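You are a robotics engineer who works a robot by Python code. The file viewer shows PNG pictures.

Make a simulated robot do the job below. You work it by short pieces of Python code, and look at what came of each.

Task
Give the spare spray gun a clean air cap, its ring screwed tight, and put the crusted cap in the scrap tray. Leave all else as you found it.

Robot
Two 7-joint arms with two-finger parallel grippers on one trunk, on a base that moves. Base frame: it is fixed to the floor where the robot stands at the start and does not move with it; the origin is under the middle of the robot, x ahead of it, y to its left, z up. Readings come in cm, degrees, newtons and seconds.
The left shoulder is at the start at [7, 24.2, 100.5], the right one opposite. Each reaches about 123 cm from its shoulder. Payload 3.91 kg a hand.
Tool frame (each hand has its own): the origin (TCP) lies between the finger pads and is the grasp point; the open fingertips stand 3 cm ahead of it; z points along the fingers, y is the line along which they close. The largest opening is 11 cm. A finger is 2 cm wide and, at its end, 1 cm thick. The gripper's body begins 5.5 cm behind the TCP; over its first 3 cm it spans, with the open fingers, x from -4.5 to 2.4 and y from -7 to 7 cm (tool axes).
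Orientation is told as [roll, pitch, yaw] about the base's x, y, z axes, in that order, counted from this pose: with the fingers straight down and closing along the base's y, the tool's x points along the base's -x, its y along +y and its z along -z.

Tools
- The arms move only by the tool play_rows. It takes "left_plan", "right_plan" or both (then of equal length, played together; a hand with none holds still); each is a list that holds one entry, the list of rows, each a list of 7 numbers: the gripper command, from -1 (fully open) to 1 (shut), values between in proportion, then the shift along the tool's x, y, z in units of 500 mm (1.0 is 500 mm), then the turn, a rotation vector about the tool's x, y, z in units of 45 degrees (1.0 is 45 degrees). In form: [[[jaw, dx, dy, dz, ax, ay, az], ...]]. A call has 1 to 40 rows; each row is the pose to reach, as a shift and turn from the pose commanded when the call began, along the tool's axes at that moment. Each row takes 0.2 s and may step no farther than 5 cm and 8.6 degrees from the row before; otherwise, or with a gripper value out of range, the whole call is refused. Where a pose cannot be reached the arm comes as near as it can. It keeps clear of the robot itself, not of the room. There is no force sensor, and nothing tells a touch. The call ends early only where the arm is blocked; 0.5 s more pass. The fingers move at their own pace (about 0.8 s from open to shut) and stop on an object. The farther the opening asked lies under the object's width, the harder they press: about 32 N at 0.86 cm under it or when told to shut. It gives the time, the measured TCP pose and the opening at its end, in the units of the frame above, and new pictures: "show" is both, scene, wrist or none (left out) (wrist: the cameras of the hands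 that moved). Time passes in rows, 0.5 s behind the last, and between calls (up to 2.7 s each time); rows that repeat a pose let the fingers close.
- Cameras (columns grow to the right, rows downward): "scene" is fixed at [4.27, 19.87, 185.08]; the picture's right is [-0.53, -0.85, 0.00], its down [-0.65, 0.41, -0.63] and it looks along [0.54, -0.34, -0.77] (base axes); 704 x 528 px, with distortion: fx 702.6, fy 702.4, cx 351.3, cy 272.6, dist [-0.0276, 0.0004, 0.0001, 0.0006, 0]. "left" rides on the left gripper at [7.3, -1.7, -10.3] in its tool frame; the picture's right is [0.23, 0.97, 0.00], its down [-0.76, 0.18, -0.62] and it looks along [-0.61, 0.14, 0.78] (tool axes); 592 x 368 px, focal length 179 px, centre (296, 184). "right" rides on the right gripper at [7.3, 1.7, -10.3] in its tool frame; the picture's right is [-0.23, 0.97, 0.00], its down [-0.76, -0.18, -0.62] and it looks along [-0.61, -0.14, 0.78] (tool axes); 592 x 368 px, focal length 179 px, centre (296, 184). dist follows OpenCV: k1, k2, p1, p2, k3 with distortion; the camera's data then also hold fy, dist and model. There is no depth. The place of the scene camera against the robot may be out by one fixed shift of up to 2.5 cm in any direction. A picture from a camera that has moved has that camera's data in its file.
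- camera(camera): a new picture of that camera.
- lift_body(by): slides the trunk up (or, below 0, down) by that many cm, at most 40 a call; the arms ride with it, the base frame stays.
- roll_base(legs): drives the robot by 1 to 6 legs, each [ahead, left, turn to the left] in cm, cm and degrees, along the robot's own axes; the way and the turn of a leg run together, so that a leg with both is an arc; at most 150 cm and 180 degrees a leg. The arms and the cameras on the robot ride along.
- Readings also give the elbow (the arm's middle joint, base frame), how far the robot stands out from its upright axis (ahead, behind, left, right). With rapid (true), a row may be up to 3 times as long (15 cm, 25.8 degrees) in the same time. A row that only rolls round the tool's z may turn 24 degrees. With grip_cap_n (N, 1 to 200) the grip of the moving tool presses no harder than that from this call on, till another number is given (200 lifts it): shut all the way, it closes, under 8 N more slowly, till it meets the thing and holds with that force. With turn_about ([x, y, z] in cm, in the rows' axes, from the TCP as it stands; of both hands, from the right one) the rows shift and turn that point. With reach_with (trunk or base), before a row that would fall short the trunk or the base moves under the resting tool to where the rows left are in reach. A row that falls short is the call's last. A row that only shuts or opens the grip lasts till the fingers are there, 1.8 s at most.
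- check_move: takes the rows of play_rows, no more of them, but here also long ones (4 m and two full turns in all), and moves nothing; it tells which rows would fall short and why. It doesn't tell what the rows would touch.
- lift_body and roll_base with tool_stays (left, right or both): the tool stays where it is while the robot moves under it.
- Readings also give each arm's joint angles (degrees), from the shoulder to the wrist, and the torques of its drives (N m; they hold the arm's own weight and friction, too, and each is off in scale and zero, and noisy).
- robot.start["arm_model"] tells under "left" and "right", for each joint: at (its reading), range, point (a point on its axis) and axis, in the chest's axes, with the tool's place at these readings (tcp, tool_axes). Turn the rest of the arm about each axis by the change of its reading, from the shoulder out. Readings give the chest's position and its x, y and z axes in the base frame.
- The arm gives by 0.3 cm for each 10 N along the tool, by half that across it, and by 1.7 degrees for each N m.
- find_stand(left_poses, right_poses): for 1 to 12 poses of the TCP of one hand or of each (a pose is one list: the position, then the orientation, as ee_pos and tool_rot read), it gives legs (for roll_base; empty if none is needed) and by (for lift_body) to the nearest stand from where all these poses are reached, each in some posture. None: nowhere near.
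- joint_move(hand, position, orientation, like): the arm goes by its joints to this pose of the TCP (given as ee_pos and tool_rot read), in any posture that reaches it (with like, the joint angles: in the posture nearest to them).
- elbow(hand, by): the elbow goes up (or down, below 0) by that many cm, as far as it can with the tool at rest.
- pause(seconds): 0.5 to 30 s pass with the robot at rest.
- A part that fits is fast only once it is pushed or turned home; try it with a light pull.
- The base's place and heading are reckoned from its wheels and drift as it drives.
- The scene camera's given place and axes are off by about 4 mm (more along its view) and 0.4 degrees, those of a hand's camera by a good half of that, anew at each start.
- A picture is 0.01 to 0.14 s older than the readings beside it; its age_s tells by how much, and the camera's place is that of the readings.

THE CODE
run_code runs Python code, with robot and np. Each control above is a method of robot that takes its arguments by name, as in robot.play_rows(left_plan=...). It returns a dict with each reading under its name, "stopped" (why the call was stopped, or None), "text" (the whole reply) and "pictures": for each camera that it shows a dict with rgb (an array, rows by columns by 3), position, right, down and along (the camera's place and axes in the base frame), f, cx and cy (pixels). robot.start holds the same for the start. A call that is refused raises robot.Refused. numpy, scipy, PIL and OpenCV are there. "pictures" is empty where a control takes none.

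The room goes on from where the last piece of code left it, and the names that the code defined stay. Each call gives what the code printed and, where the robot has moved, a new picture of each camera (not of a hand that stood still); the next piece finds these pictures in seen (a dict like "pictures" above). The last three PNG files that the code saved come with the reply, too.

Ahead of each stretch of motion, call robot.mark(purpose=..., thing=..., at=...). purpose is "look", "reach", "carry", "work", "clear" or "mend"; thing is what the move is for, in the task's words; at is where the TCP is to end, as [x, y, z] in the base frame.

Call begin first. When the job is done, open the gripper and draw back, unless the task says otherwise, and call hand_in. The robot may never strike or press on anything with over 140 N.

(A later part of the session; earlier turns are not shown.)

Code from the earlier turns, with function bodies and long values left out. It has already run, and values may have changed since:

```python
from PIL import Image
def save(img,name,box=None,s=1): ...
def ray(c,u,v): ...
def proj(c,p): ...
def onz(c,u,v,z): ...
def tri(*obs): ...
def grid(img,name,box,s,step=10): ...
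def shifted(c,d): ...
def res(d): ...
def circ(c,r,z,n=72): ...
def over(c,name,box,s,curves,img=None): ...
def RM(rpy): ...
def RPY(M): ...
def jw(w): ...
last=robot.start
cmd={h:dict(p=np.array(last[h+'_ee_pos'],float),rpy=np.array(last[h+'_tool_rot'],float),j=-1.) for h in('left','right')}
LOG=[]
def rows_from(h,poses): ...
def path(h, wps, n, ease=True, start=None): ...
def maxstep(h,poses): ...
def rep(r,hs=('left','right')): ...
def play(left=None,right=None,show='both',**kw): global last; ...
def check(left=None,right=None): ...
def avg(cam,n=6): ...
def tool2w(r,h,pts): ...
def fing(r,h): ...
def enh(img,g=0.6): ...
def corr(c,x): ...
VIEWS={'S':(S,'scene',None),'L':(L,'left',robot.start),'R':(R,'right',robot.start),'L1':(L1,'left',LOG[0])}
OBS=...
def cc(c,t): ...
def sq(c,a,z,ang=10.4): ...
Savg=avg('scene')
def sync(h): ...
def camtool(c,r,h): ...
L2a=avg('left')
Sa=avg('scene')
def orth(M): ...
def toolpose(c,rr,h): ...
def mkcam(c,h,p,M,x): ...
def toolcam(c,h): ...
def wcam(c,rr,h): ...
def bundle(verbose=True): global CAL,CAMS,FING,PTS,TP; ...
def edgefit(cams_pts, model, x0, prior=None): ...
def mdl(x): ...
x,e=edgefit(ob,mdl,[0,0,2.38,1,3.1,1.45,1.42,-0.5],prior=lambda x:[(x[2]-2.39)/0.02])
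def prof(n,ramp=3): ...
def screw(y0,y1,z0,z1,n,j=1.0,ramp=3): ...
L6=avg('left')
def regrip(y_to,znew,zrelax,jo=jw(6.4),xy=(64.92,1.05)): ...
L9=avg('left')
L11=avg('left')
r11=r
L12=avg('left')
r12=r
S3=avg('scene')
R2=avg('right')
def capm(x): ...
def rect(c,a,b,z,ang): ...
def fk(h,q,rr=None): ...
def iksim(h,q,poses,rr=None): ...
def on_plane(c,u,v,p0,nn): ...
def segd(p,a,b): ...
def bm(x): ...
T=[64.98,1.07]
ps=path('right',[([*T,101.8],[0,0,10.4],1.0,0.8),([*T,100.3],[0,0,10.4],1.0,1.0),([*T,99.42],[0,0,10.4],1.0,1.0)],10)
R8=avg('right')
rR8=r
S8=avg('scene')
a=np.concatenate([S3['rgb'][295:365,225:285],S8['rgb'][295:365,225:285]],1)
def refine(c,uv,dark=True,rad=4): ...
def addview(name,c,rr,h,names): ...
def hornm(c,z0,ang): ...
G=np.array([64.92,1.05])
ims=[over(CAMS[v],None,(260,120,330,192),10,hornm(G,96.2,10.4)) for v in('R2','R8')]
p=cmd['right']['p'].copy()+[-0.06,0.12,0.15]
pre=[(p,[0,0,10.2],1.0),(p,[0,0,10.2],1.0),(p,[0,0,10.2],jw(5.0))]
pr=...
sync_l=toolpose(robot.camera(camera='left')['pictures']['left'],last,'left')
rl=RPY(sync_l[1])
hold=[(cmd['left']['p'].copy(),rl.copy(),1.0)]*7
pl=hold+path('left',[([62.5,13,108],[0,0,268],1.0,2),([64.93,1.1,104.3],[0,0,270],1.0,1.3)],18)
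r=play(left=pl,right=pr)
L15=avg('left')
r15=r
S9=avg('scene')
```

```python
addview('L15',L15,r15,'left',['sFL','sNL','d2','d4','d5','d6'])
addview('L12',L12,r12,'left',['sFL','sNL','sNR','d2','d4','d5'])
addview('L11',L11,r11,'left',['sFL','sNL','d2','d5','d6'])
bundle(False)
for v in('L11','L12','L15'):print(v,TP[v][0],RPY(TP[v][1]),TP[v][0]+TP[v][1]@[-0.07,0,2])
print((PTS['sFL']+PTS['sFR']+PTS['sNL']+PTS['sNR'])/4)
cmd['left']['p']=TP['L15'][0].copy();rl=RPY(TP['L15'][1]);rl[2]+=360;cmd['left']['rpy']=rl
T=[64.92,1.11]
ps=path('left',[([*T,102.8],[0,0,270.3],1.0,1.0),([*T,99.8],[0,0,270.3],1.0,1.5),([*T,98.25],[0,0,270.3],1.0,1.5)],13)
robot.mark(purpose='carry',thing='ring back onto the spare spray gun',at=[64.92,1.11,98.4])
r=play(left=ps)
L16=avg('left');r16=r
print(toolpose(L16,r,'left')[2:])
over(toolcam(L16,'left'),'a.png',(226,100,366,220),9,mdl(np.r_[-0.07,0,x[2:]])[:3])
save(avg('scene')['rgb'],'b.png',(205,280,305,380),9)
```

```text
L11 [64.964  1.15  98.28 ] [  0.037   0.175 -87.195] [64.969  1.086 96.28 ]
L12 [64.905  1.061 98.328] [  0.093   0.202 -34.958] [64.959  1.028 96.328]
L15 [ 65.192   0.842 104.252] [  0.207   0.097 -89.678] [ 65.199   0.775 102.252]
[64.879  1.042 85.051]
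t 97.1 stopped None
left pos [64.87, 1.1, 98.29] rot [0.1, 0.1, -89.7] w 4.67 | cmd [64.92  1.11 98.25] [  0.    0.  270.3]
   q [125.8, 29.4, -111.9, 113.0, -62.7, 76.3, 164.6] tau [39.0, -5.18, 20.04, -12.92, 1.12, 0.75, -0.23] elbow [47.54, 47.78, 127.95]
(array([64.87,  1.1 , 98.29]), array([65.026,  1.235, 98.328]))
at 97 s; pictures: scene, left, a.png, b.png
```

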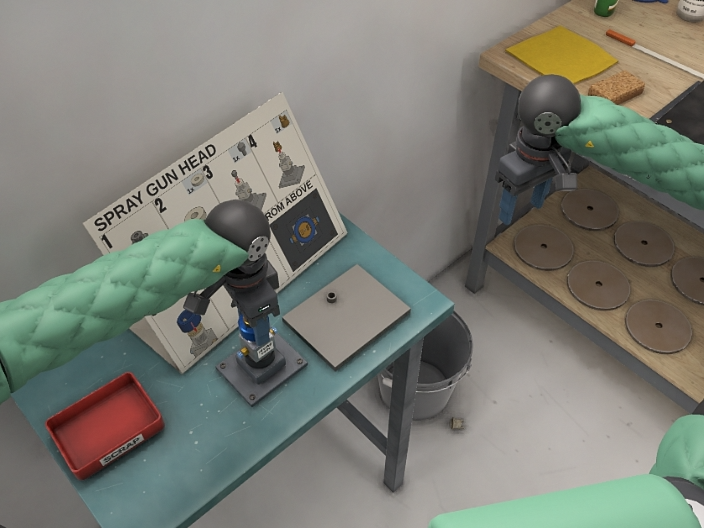

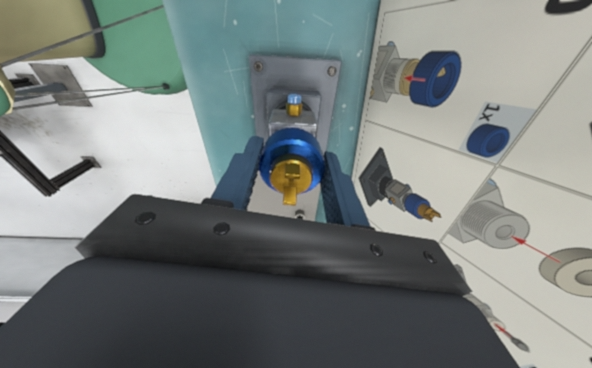

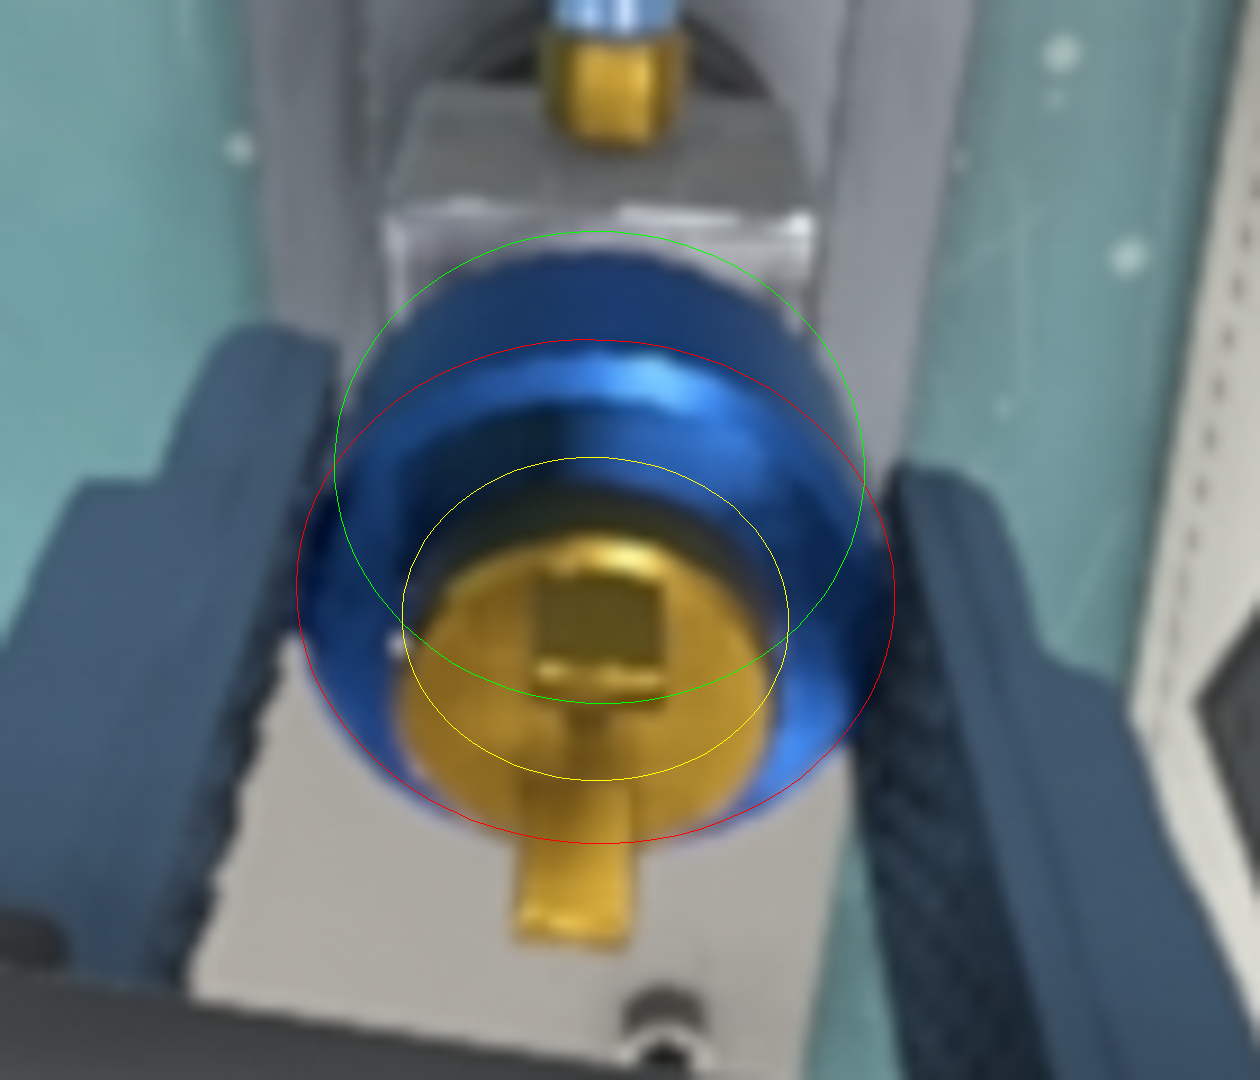

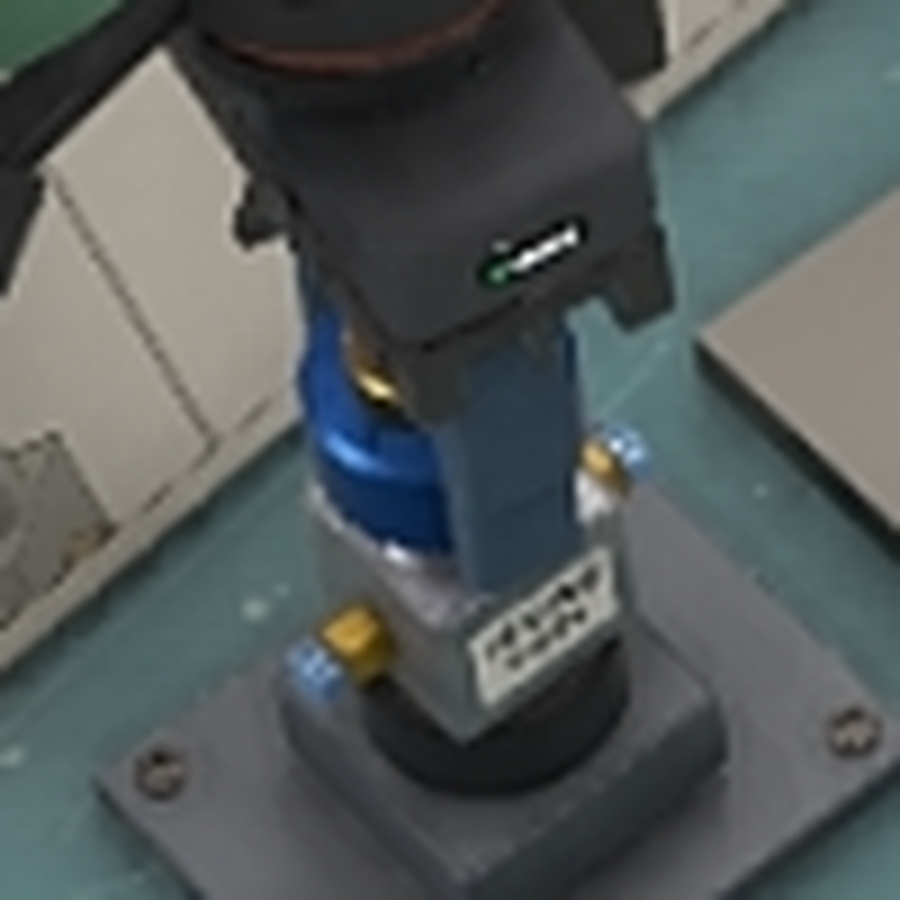

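```python
addview('L16',L16,r16,'left',['sFL','sNL','d2','d5','d6'])
bundle(False);print(TP['L16'][0],RPY(TP['L16'][1]))
cmd['left']['p']=np.array([64.94,1.15,98.25])
OFF=np.array([-0.11,0,0]);AX=cmd['left']['p']+RM(cmd['left']['rpy'])@OFF;print(AX)
ps=screw(270.3,-50,98.17,97.98,40)
print(maxstep('left',ps));check(left=ps)
robot.mark(purpose='work',thing='ring (screw it on)',at=[64.9,1.1,98.1])
r=play(left=ps,grip_cap_n=200)
L17=avg('left');r17=r
print(toolpose(L17,r,'left')[2:])
a=np.concatenate([enh(L2a['rgb'],0.8)[100:215,250:335],enh(L17['rgb'],0.8)[100:215,250:335]],1)
save(a,'b.png',None,8)
def ringw(z): return [circ([64.93,1.04],2.39,z),circ([64.93,1.04],2.39,z-2.11)]
addview('L17',L17,r17,'left',['sFL','sNL','sNR','d2','d4','d5'])
bundle(False);print(TP['L17'][0],RPY(TP['L17'][1]))
over(CAMS['L17'],'a.png',(246,110,346,215),10,ringw(96.94)+ringw(97.44))
```

```text
[64.943  1.162 98.313] [  0.08    0.143 -89.703]
[64.941  1.04  98.25 ]
(np.float64(0.08184458045974106), np.float64(8.428947368421094))
every row is in reach
t 105.5 stopped None
left pos [64.81, 1.22, 98.2] rot [0.1, 0.0, -50.1] w 4.67 | cmd [64.87   1.124 97.98 ] [  0.   0. -50.]
   q [99.0, 32.0, -80.9, 113.2, -77.9, 99.5, -147.3] tau [40.5, -2.23, 21.21, -7.83, 1.04, 0.5, -0.14] elbow [53.92, 49.64, 108.46]
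(array([64.81,  1.22, 98.2 ]), array([64.878,  1.205, 98.151]))
[64.832  1.178 98.162] [  0.083   0.028 -50.025]
at 105 s; pictures: scene, left, b.png, a.png
```

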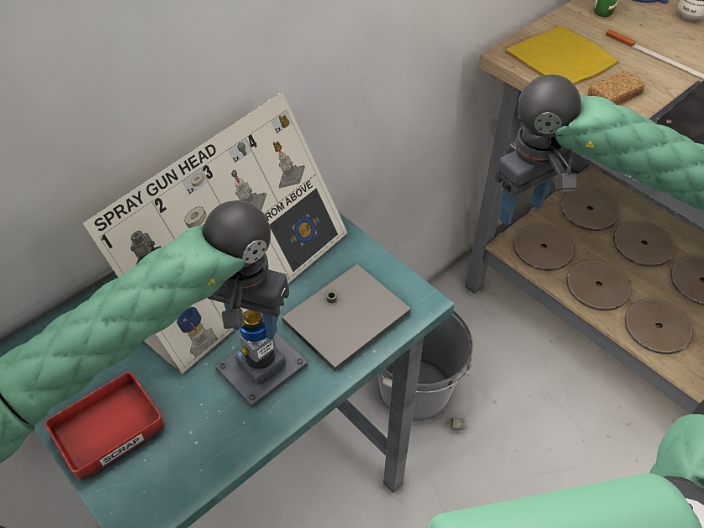

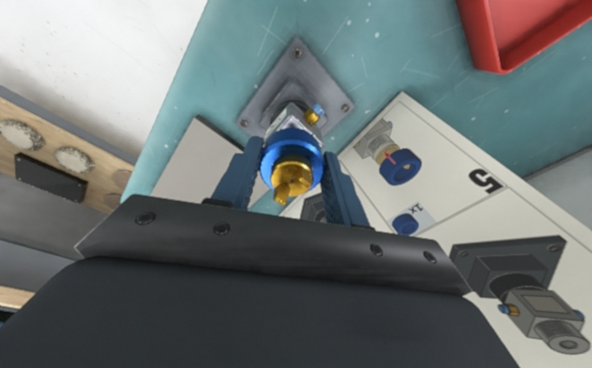

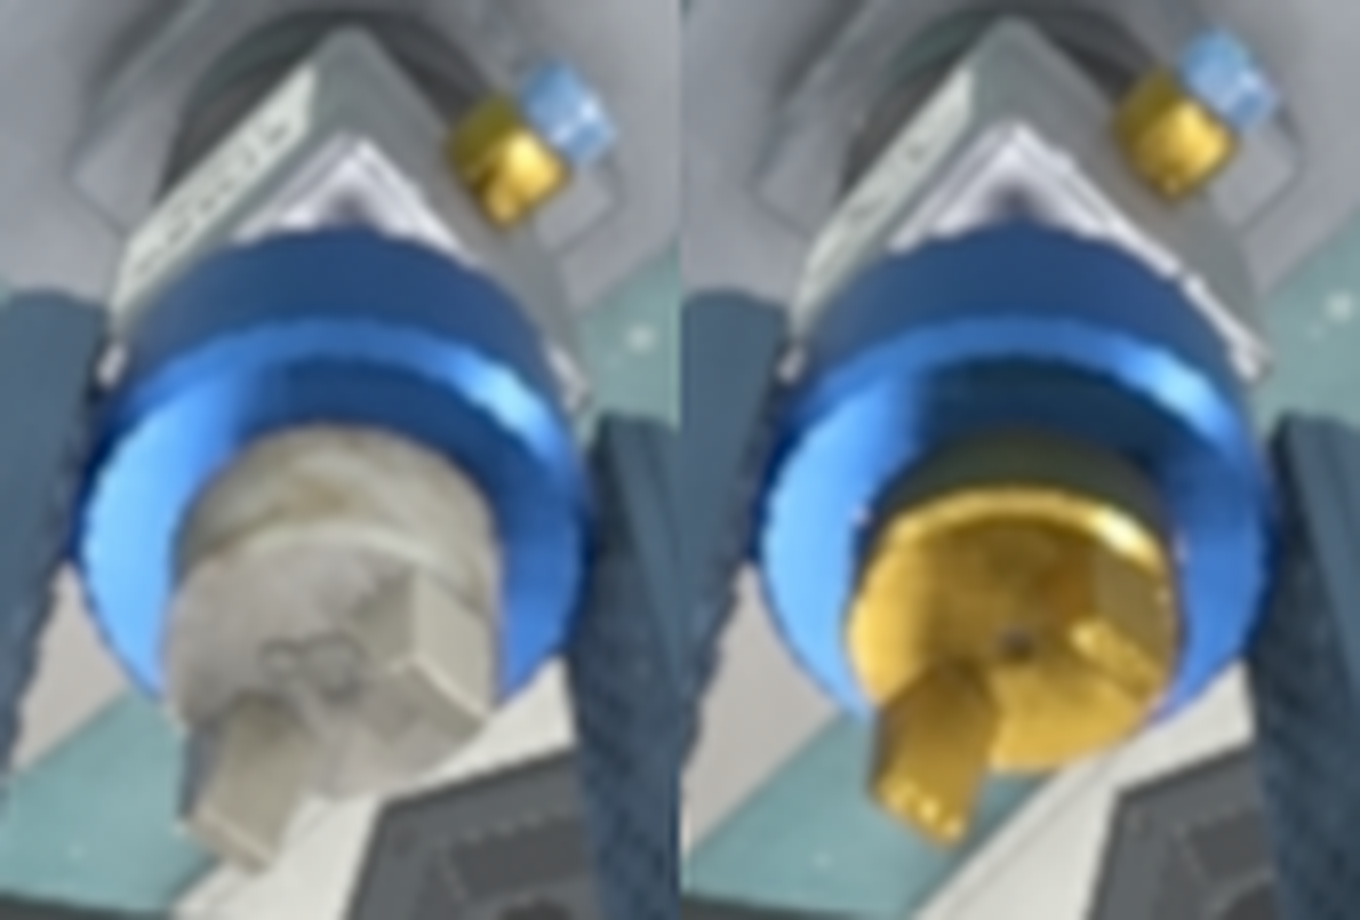

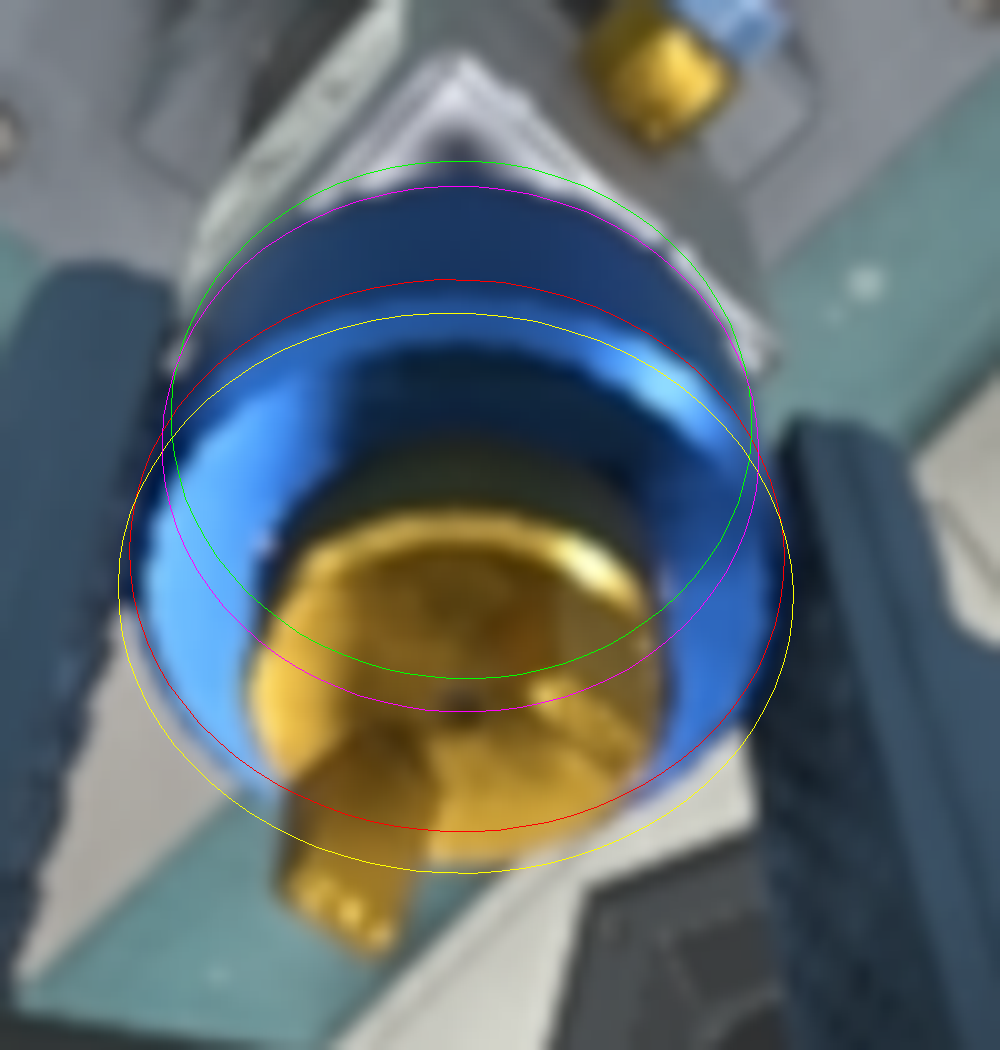

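```python
def stroke(y_from,y_to,zg,zrelax,dz,pre=0.1):
    global OFF,AX
    ps=regrip(y_from,zg,zrelax,xy=(64.94,1.04))
    robot.mark(purpose='work',thing='ring (new grip to screw it further)',at=[64.94,1.04,zg])
    r=play(left=ps,show='wrist')
    print(toolpose(r['pictures']['left'],r,'left')[2:])
    OFF=np.zeros(3);AX=cmd['left']['p'].copy()
    n=int(np.ceil(abs(y_to-y_from)/8.5))+2
    ps=screw(y_from,y_to,zg-pre*0.5,zg-pre-dz,n)
    robot.mark(purpose='work',thing='ring (screw it on)',at=[64.94,1.04,zg-dz])
    return play(left=ps)
r=stroke(270,-50,98.15,98.13,0.14)
L18=avg('left');r18=r
addview('L18',L18,r18,'left',['sFL','sNL','sNR','d2','d4','d5'])
bundle(False);print(TP['L18'][0],RPY(TP['L18'][1]))
over(CAMS['L18'],'a.png',(246,110,346,215),10,ringw(96.94)+hornm(np.array([64.93,1.04]),96.2,10.4)[2:])
```

```text
t 110.7 stopped None
left pos [64.9, 1.15, 98.37] rot [0.2, -0.1, -89.8] w 4.7 | cmd [64.94  1.04 98.15] [  0.   0. 270.]
   q [125.5, 29.5, -111.5, 113.0, -62.8, 76.4, 164.6] tau [38.06, -5.89, 20.65, -11.63, 1.28, -0.17, -0.21] elbow [47.57, 48.08, 127.5]
(array([64.9 ,  1.15, 98.37]), array([64.933,  1.219, 98.296]))
t 119.1 stopped None
left pos [64.82, 1.19, 98.14] rot [0.0, -0.1, -50.1] w 4.7 | cmd [64.94  1.04 97.91] [  0.   0. -50.]
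   q [98.8, 32.0, -80.8, 113.1, -78.0, 99.4, -147.4] tau [39.68, -2.63, 20.63, -8.6, 1.12, 0.5, -0.17] elbow [54.07, 49.83, 108.51]
[64.865  1.135 98.145] [ -0.045  -0.111 -50.032]
at 119 s; pictures: scene, a.png
```

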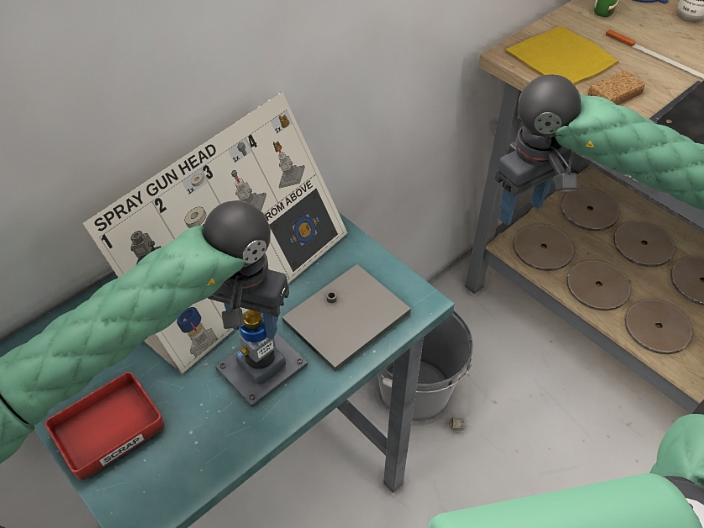

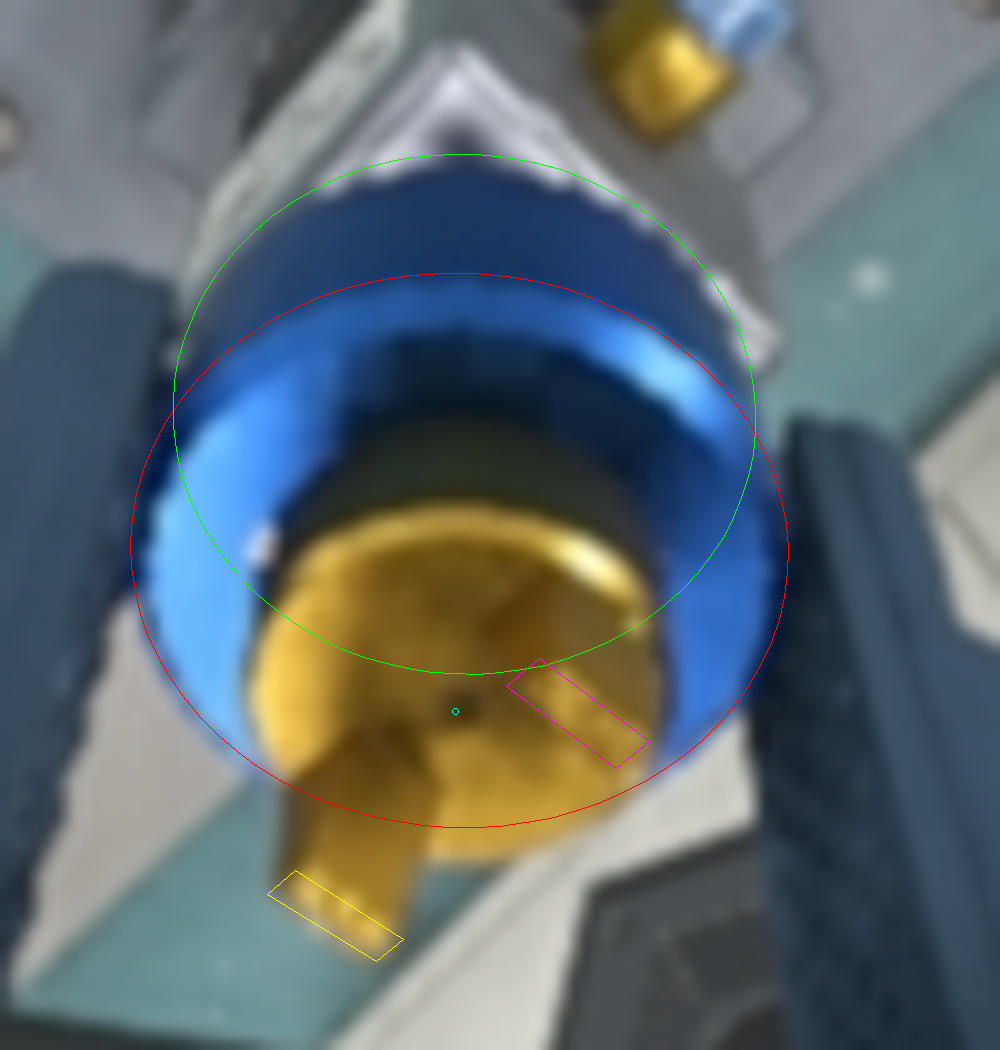

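```python
cmd['left']['p']=cmd['left']['p']+[-0.03,0.1,0.12]   # tracked aim corrected to the measured free pose
r=stroke(270,-50,98.12,98.13,0.14)
L19=avg('left');r19=r
addview('L19',L19,r19,'left',['sFL','sNL','sNR','d2','d4','d5'])
bundle(False);print(TP['L19'][0],RPY(TP['L19'][1]))
over(CAMS['L19'],'a.png',(246,110,346,215),10,ringw(96.94)+hornm(np.array([64.93,1.04]),96.2,10.4)[2:])
```

```text
t 124.2 stopped None
left pos [64.92, 1.12, 98.14] rot [-0.2, -0.1, -90.0] w 4.66 | cmd [64.94  1.04 98.12] [  0.   0. 270.]
   q [124.8, 29.4, -111.2, 112.8, -63.0, 76.7, 164.6] tau [38.62, -6.76, 20.57, -13.73, 0.52, -0.66, -0.24] elbow [47.64, 48.05, 127.37]
(array([64.92,  1.12, 98.14]), array([65.095,  1.032, 98.221]))
t 132.5 stopped None
left pos [64.9, 1.03, 98.0] rot [-0.2, -0.2, -50.0] w 4.66 | cmd [64.94  1.04 97.88] [  0.   0. -50.]
   q [99.0, 31.9, -81.0, 113.0, -77.8, 99.0, -147.3] tau [38.79, -4.69, 19.7, -6.95, 1.43, -0.07, -0.06] elbow [54.23, 49.7, 108.27]
[64.93   1.05  98.066] [ -0.187  -0.169 -49.886]
at 132 s; pictures: scene, a.png
```

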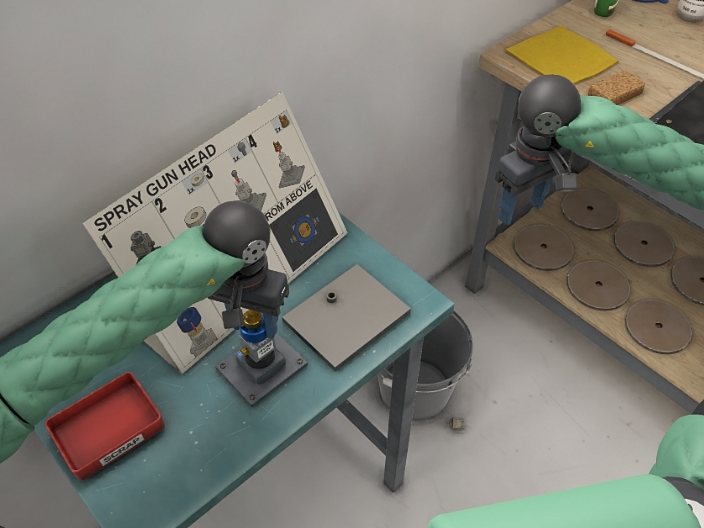

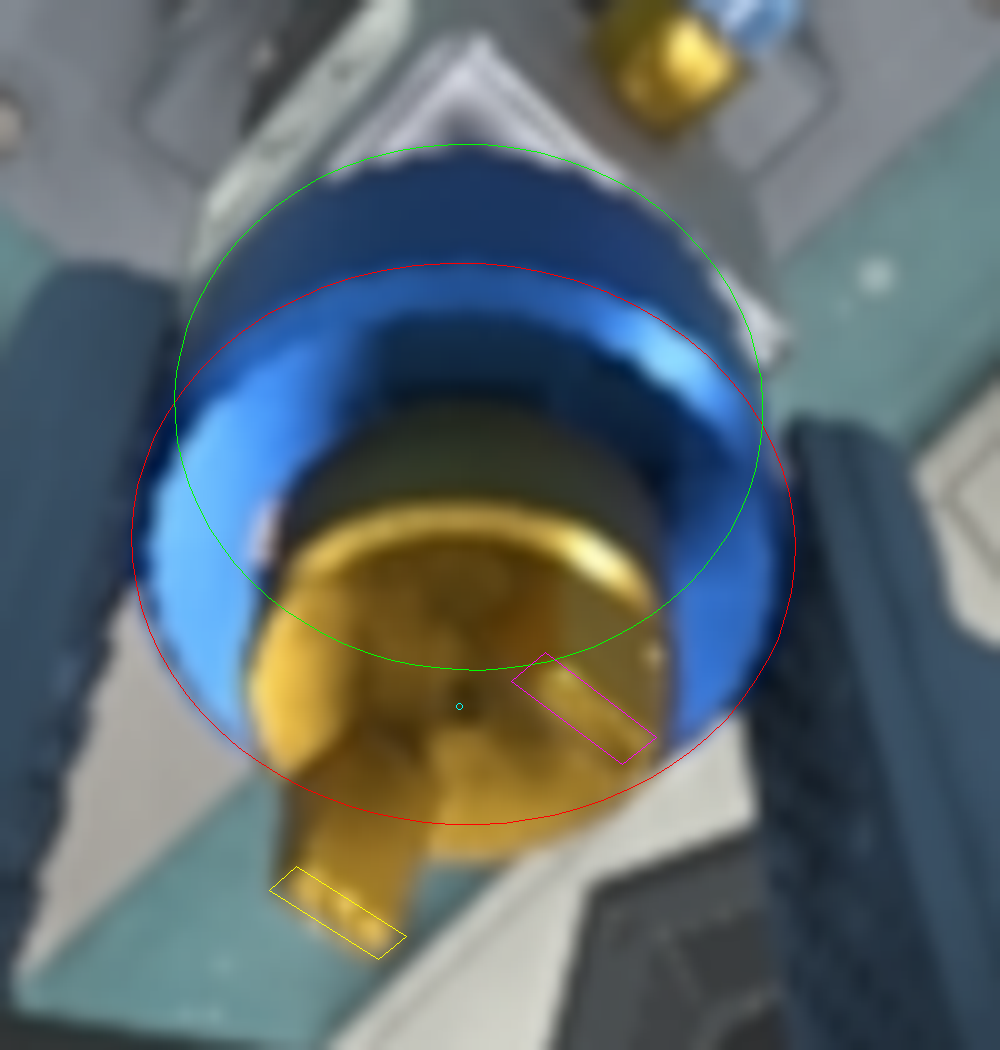

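```python
r=stroke(170,35,98.02,98.03,0.04,pre=0.05)
L20=avg('left');r20=r
print(toolpose(L20,r,'left')[2:],RPY(toolpose(L20,r,'left')[1]))
over(wcam(L20,r,'left'),'a.png',(246,110,346,215),10,ringw(96.94)+hornm(np.array([64.93,1.04]),96.2,10.4)[2:])
```

```text
t 136.8 stopped None
left pos [64.83, 1.0, 98.06] rot [-0.1, -0.1, 169.9] w 4.71 | cmd [64.94  1.04 98.02] [  0.   0. 170.]
   q [114.9, 31.7, -99.3, 112.9, -69.4, 85.7, 68.6] tau [40.94, -6.65, 23.31, -11.84, 0.9, -0.78, -0.27] elbow [50.91, 49.41, 119.86]
(array([64.83,  1.  , 98.06]), array([64.995,  1.13 , 98.07 ]))
t 140.7 stopped None
left pos [64.74, 1.01, 98.02] rot [0.1, 0.0, 35.8] w 4.68 | cmd [64.94  1.04 97.93] [ 0.  0. 35.]
   q [104.1, 32.2, -87.1, 113.0, -75.3, 94.8, -62.5] tau [40.01, -4.81, 22.23, -11.05, 0.15, -0.5, -0.63] elbow [53.23, 50.04, 112.17]
(array([64.74,  1.01, 98.02]), array([64.947,  0.924, 97.945])) [ 0.08   0.026 35.854]
at 141 s; pictures: scene, left, a.png
```

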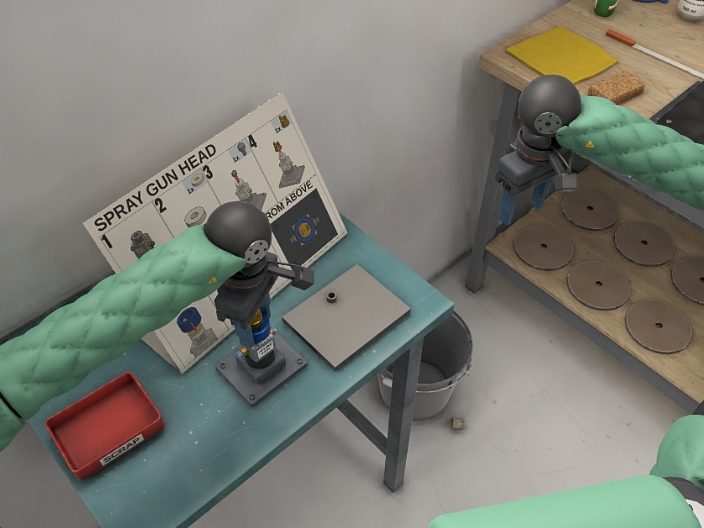

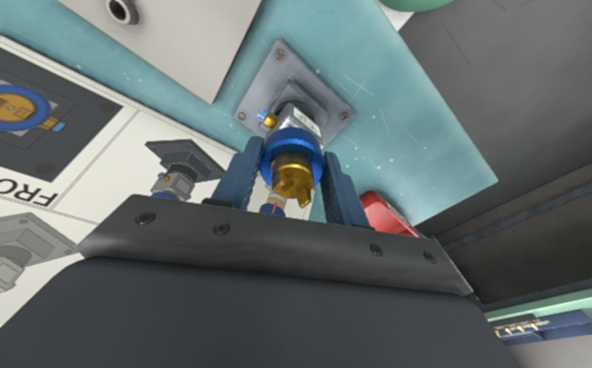

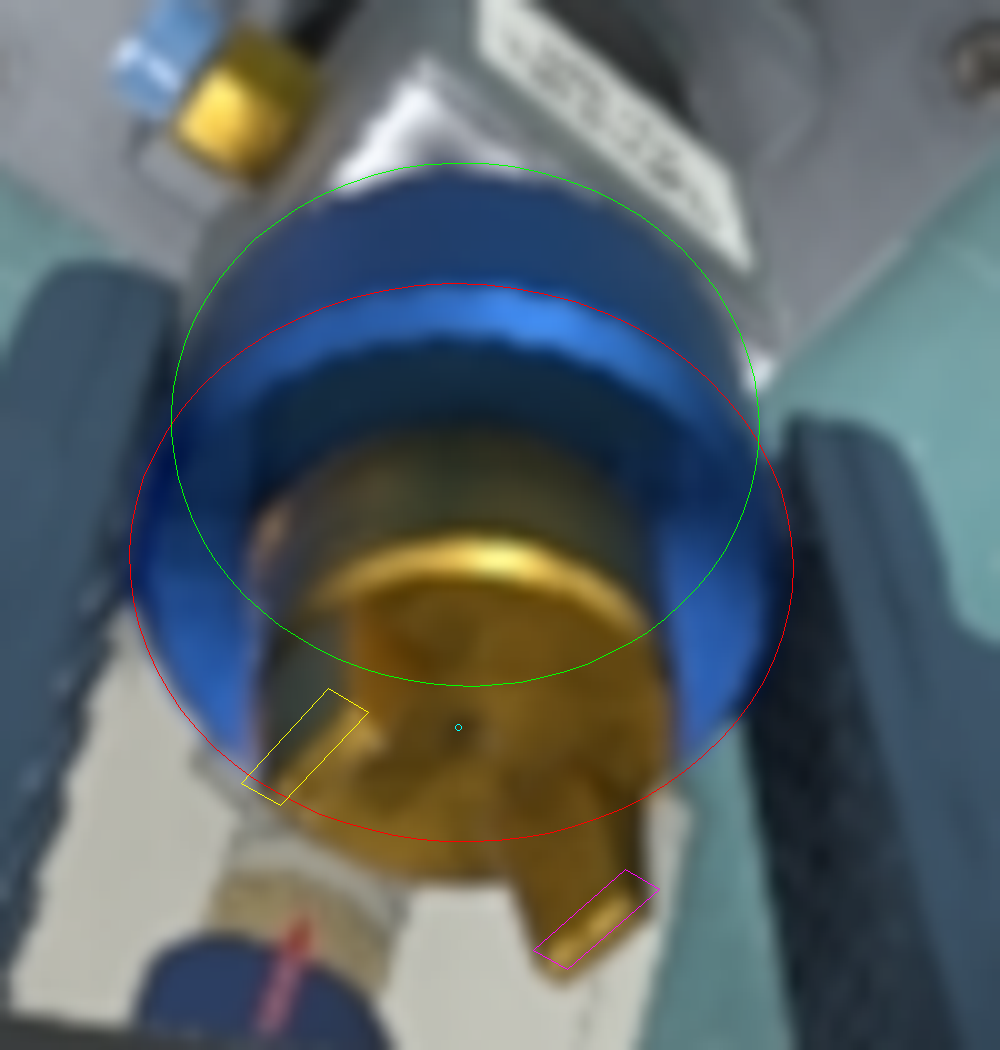

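```python
ps=screw(35,15,97.93,97.93,5,ramp=1)
r=play(left=ps)
L21=avg('left');r21=r
print(toolpose(L21,r,'left')[2:],RPY(toolpose(L21,r,'left')[1]))
addview('L21',L21,r21,'left',['sFR','sNL','sNR','d2','d3','d4'])
bundle(False);print(TP['L21'][0],RPY(TP['L21'][1]))
over(CAMS['L21'],'a.png',(246,110,346,215),10,ringw(96.94)+hornm(np.array([64.93,1.04]),96.2,10.4)[2:])
```

```text
t 142.0 stopped None
left pos [64.85, 1.12, 97.99] rot [0.0, -0.1, 15.8] w 4.68 | cmd [64.94  1.04 97.93] [ 0.  0. 15.]
   q [102.4, 32.2, -85.1, 113.1, -76.2, 96.2, -82.0] tau [40.81, -5.32, 22.17, -8.59, 0.96, -0.53, -0.77] elbow [53.66, 49.91, 111.14]
(array([64.85,  1.12, 97.99]), array([64.923,  1.127, 97.927])) [ 0.032 -0.071 15.866]
[64.912  1.051 97.975] [ 0.002 -0.06  15.862]
at 142 s; pictures: scene, left, a.png
```

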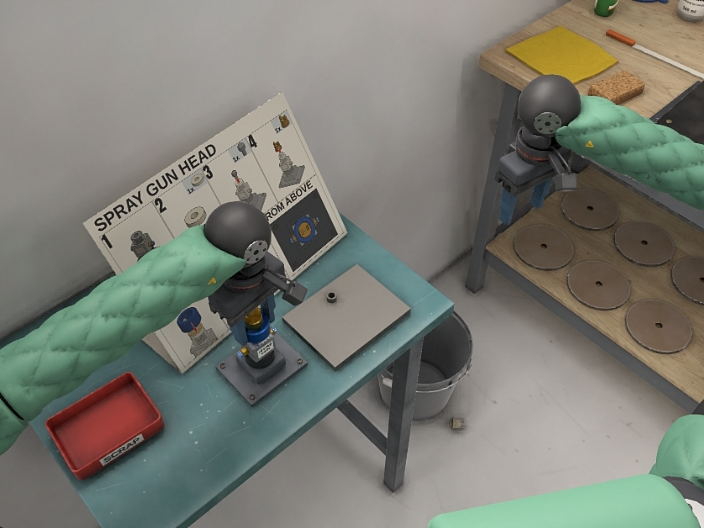

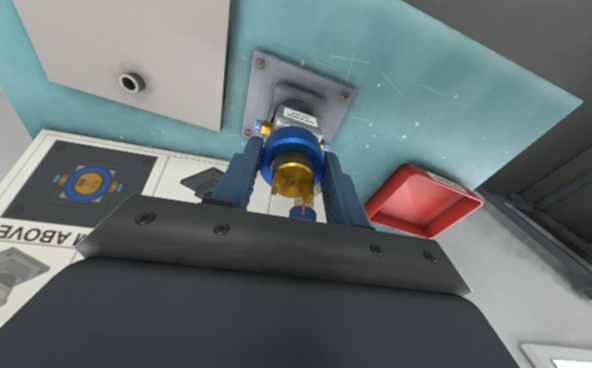

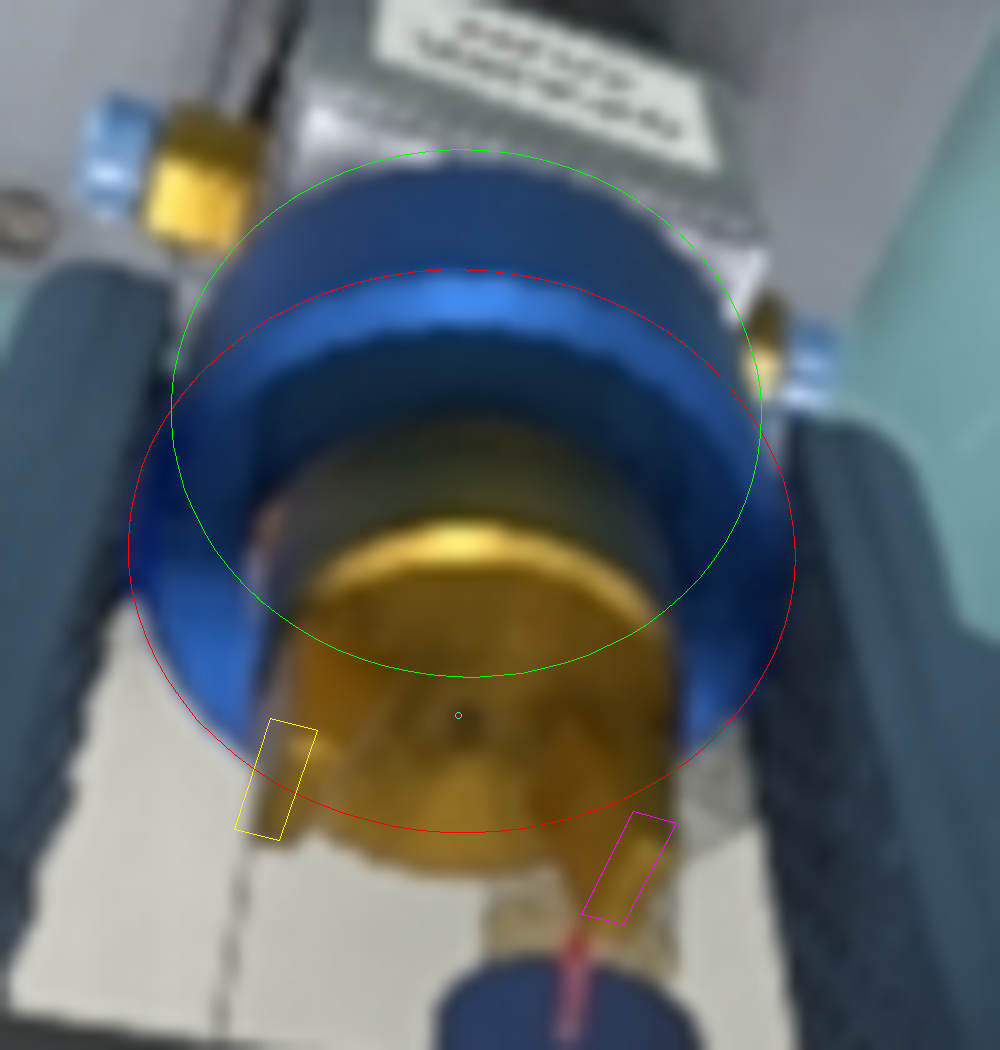

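```python
S21=avg('scene')
def edgepos(img,us=(252,253,254,255),v0=338,v1=346):
    a=np.asarray(img,float)[v0:v1+1,us[0]:us[-1]+1].mean(1)
    red=a[:,0];lo=red[:2].mean();hi=red[-2:].mean()
    return round(v0-.5+np.sum(1-np.clip((red-lo)/(hi-lo),0,1)),2),np.round(red)
items=[('start',robot.start['pictures']['scene']),('startavg',Savg),('L2',Sa)]+[('t%.0f yaw%.0f'%(q['time_s'],q['left_tool_rot'][2]),q['pictures']['scene']) for q in LOG if 'scene' in q['pictures'] and abs(q['left_ee_pos'][2]-98.2)<0.8]+[('now',S21)]
for n,c in items: print(n,*edgepos(c['rgb']))
# hand camera: ring's top face edge against the cap's rim, same yaw
def tips(c,name):
    return enh(c['rgb'],0.7)[112:175,272:312]
save(np.concatenate([tips(c,0) for c in (L2a,L6,L9,L12,L17,L18,L19,L21)],1),'a.png',None,4.8)
```

```text
start 343.5 [ 9. 10.  9. 10. 15. 36. 54. 72. 86.]
startavg 343.52 [ 10.  11.  11.  11.  15.  43.  67.  89. 106.]
L2 343.44 [ 10.  10.  10.  10.  14.  43.  68.  84. 101.]
t6 yaw-45 343.44 [ 10.  10.  10.  11.  14.  44.  68.  84. 101.]
t10 yaw115 343.17 [  9.   8.  10.  10.  27.  56.  72.  95. 108.]
t14 yaw-93 343.5 [ 36.  32.  30.  30.  43.  60.  69.  88. 106.]
t15 yaw-85 343.16 [ 10.   9.   9.  10.  32.  56.  65.  90. 105.]
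t20 yaw-35 343.01 [  9.   8.   9.  10.  34.  58.  64.  84. 100.]
t24 yaw115 343.0 [  8.   9.   9.  11.  36.  61.  74.  97. 110.]
t29 yaw-87 342.83 [  8.   7.  10.  17.  46.  61.  72.  98. 111.]
t34 yaw-35 342.64 [  8.   9.   9.  18.  50.  62.  69.  87. 101.]
t38 yaw115 342.49 [  8.   8.   9.  29.  65.  65.  78. 101. 114.]
t43 yaw-87 342.47 [  9.   8.  10.  30.  64.  63.  74.  96. 112.]
t48 yaw-35 342.16 [ 10.  10.  11.  36.  76.  65.  72.  87. 104.]
t52 yaw130 341.55 [ 14.  69.  78.  83.  83.  80.  90. 110. 126.]
t97 yaw-90 342.79 [ 20.  19.  17.  36.  59.  60.  74.  94. 111.]
t106 yaw-50 342.4 [ 10.  10.  11.  29.  65.  68.  79.  95. 110.]
t119 yaw-50 342.91 [ 10.  10.  11.  12.  38.  64.  75.  93. 108.]
t132 yaw-50 343.31 [ 10.  10.  10.  10.  20.  48.  72.  92. 105.]
t141 yaw36 343.51 [22. 24. 26. 29. 32. 40. 51. 62. 87.]
t142 yaw16 343.55 [ 6.  7.  8.  8. 12. 35. 59. 80. 99.]
now 343.58 [ 8.  7.  8.  9. 12. 35. 59. 80. 99.]
at 142 s; pictures: a.png
```

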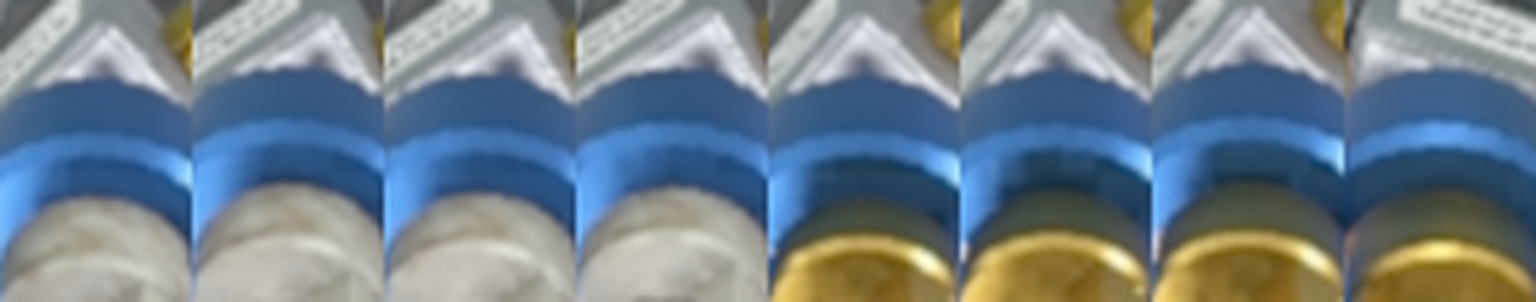

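```python
R10=avg('right');W10=wcam(R10,last,'right');Sc=cc(S21,'scene')
grid(R10['rgb'],'a.png',(0,0,420,300),3.4,20)
grid(S21['rgb'],'b.png',(330,20,704,528),2.6,20)
grid(R10['rgb'],'c.png',(255,50,345,165),9,10)
```

```text
at 142 s; pictures: a.png, b.png, c.png
```

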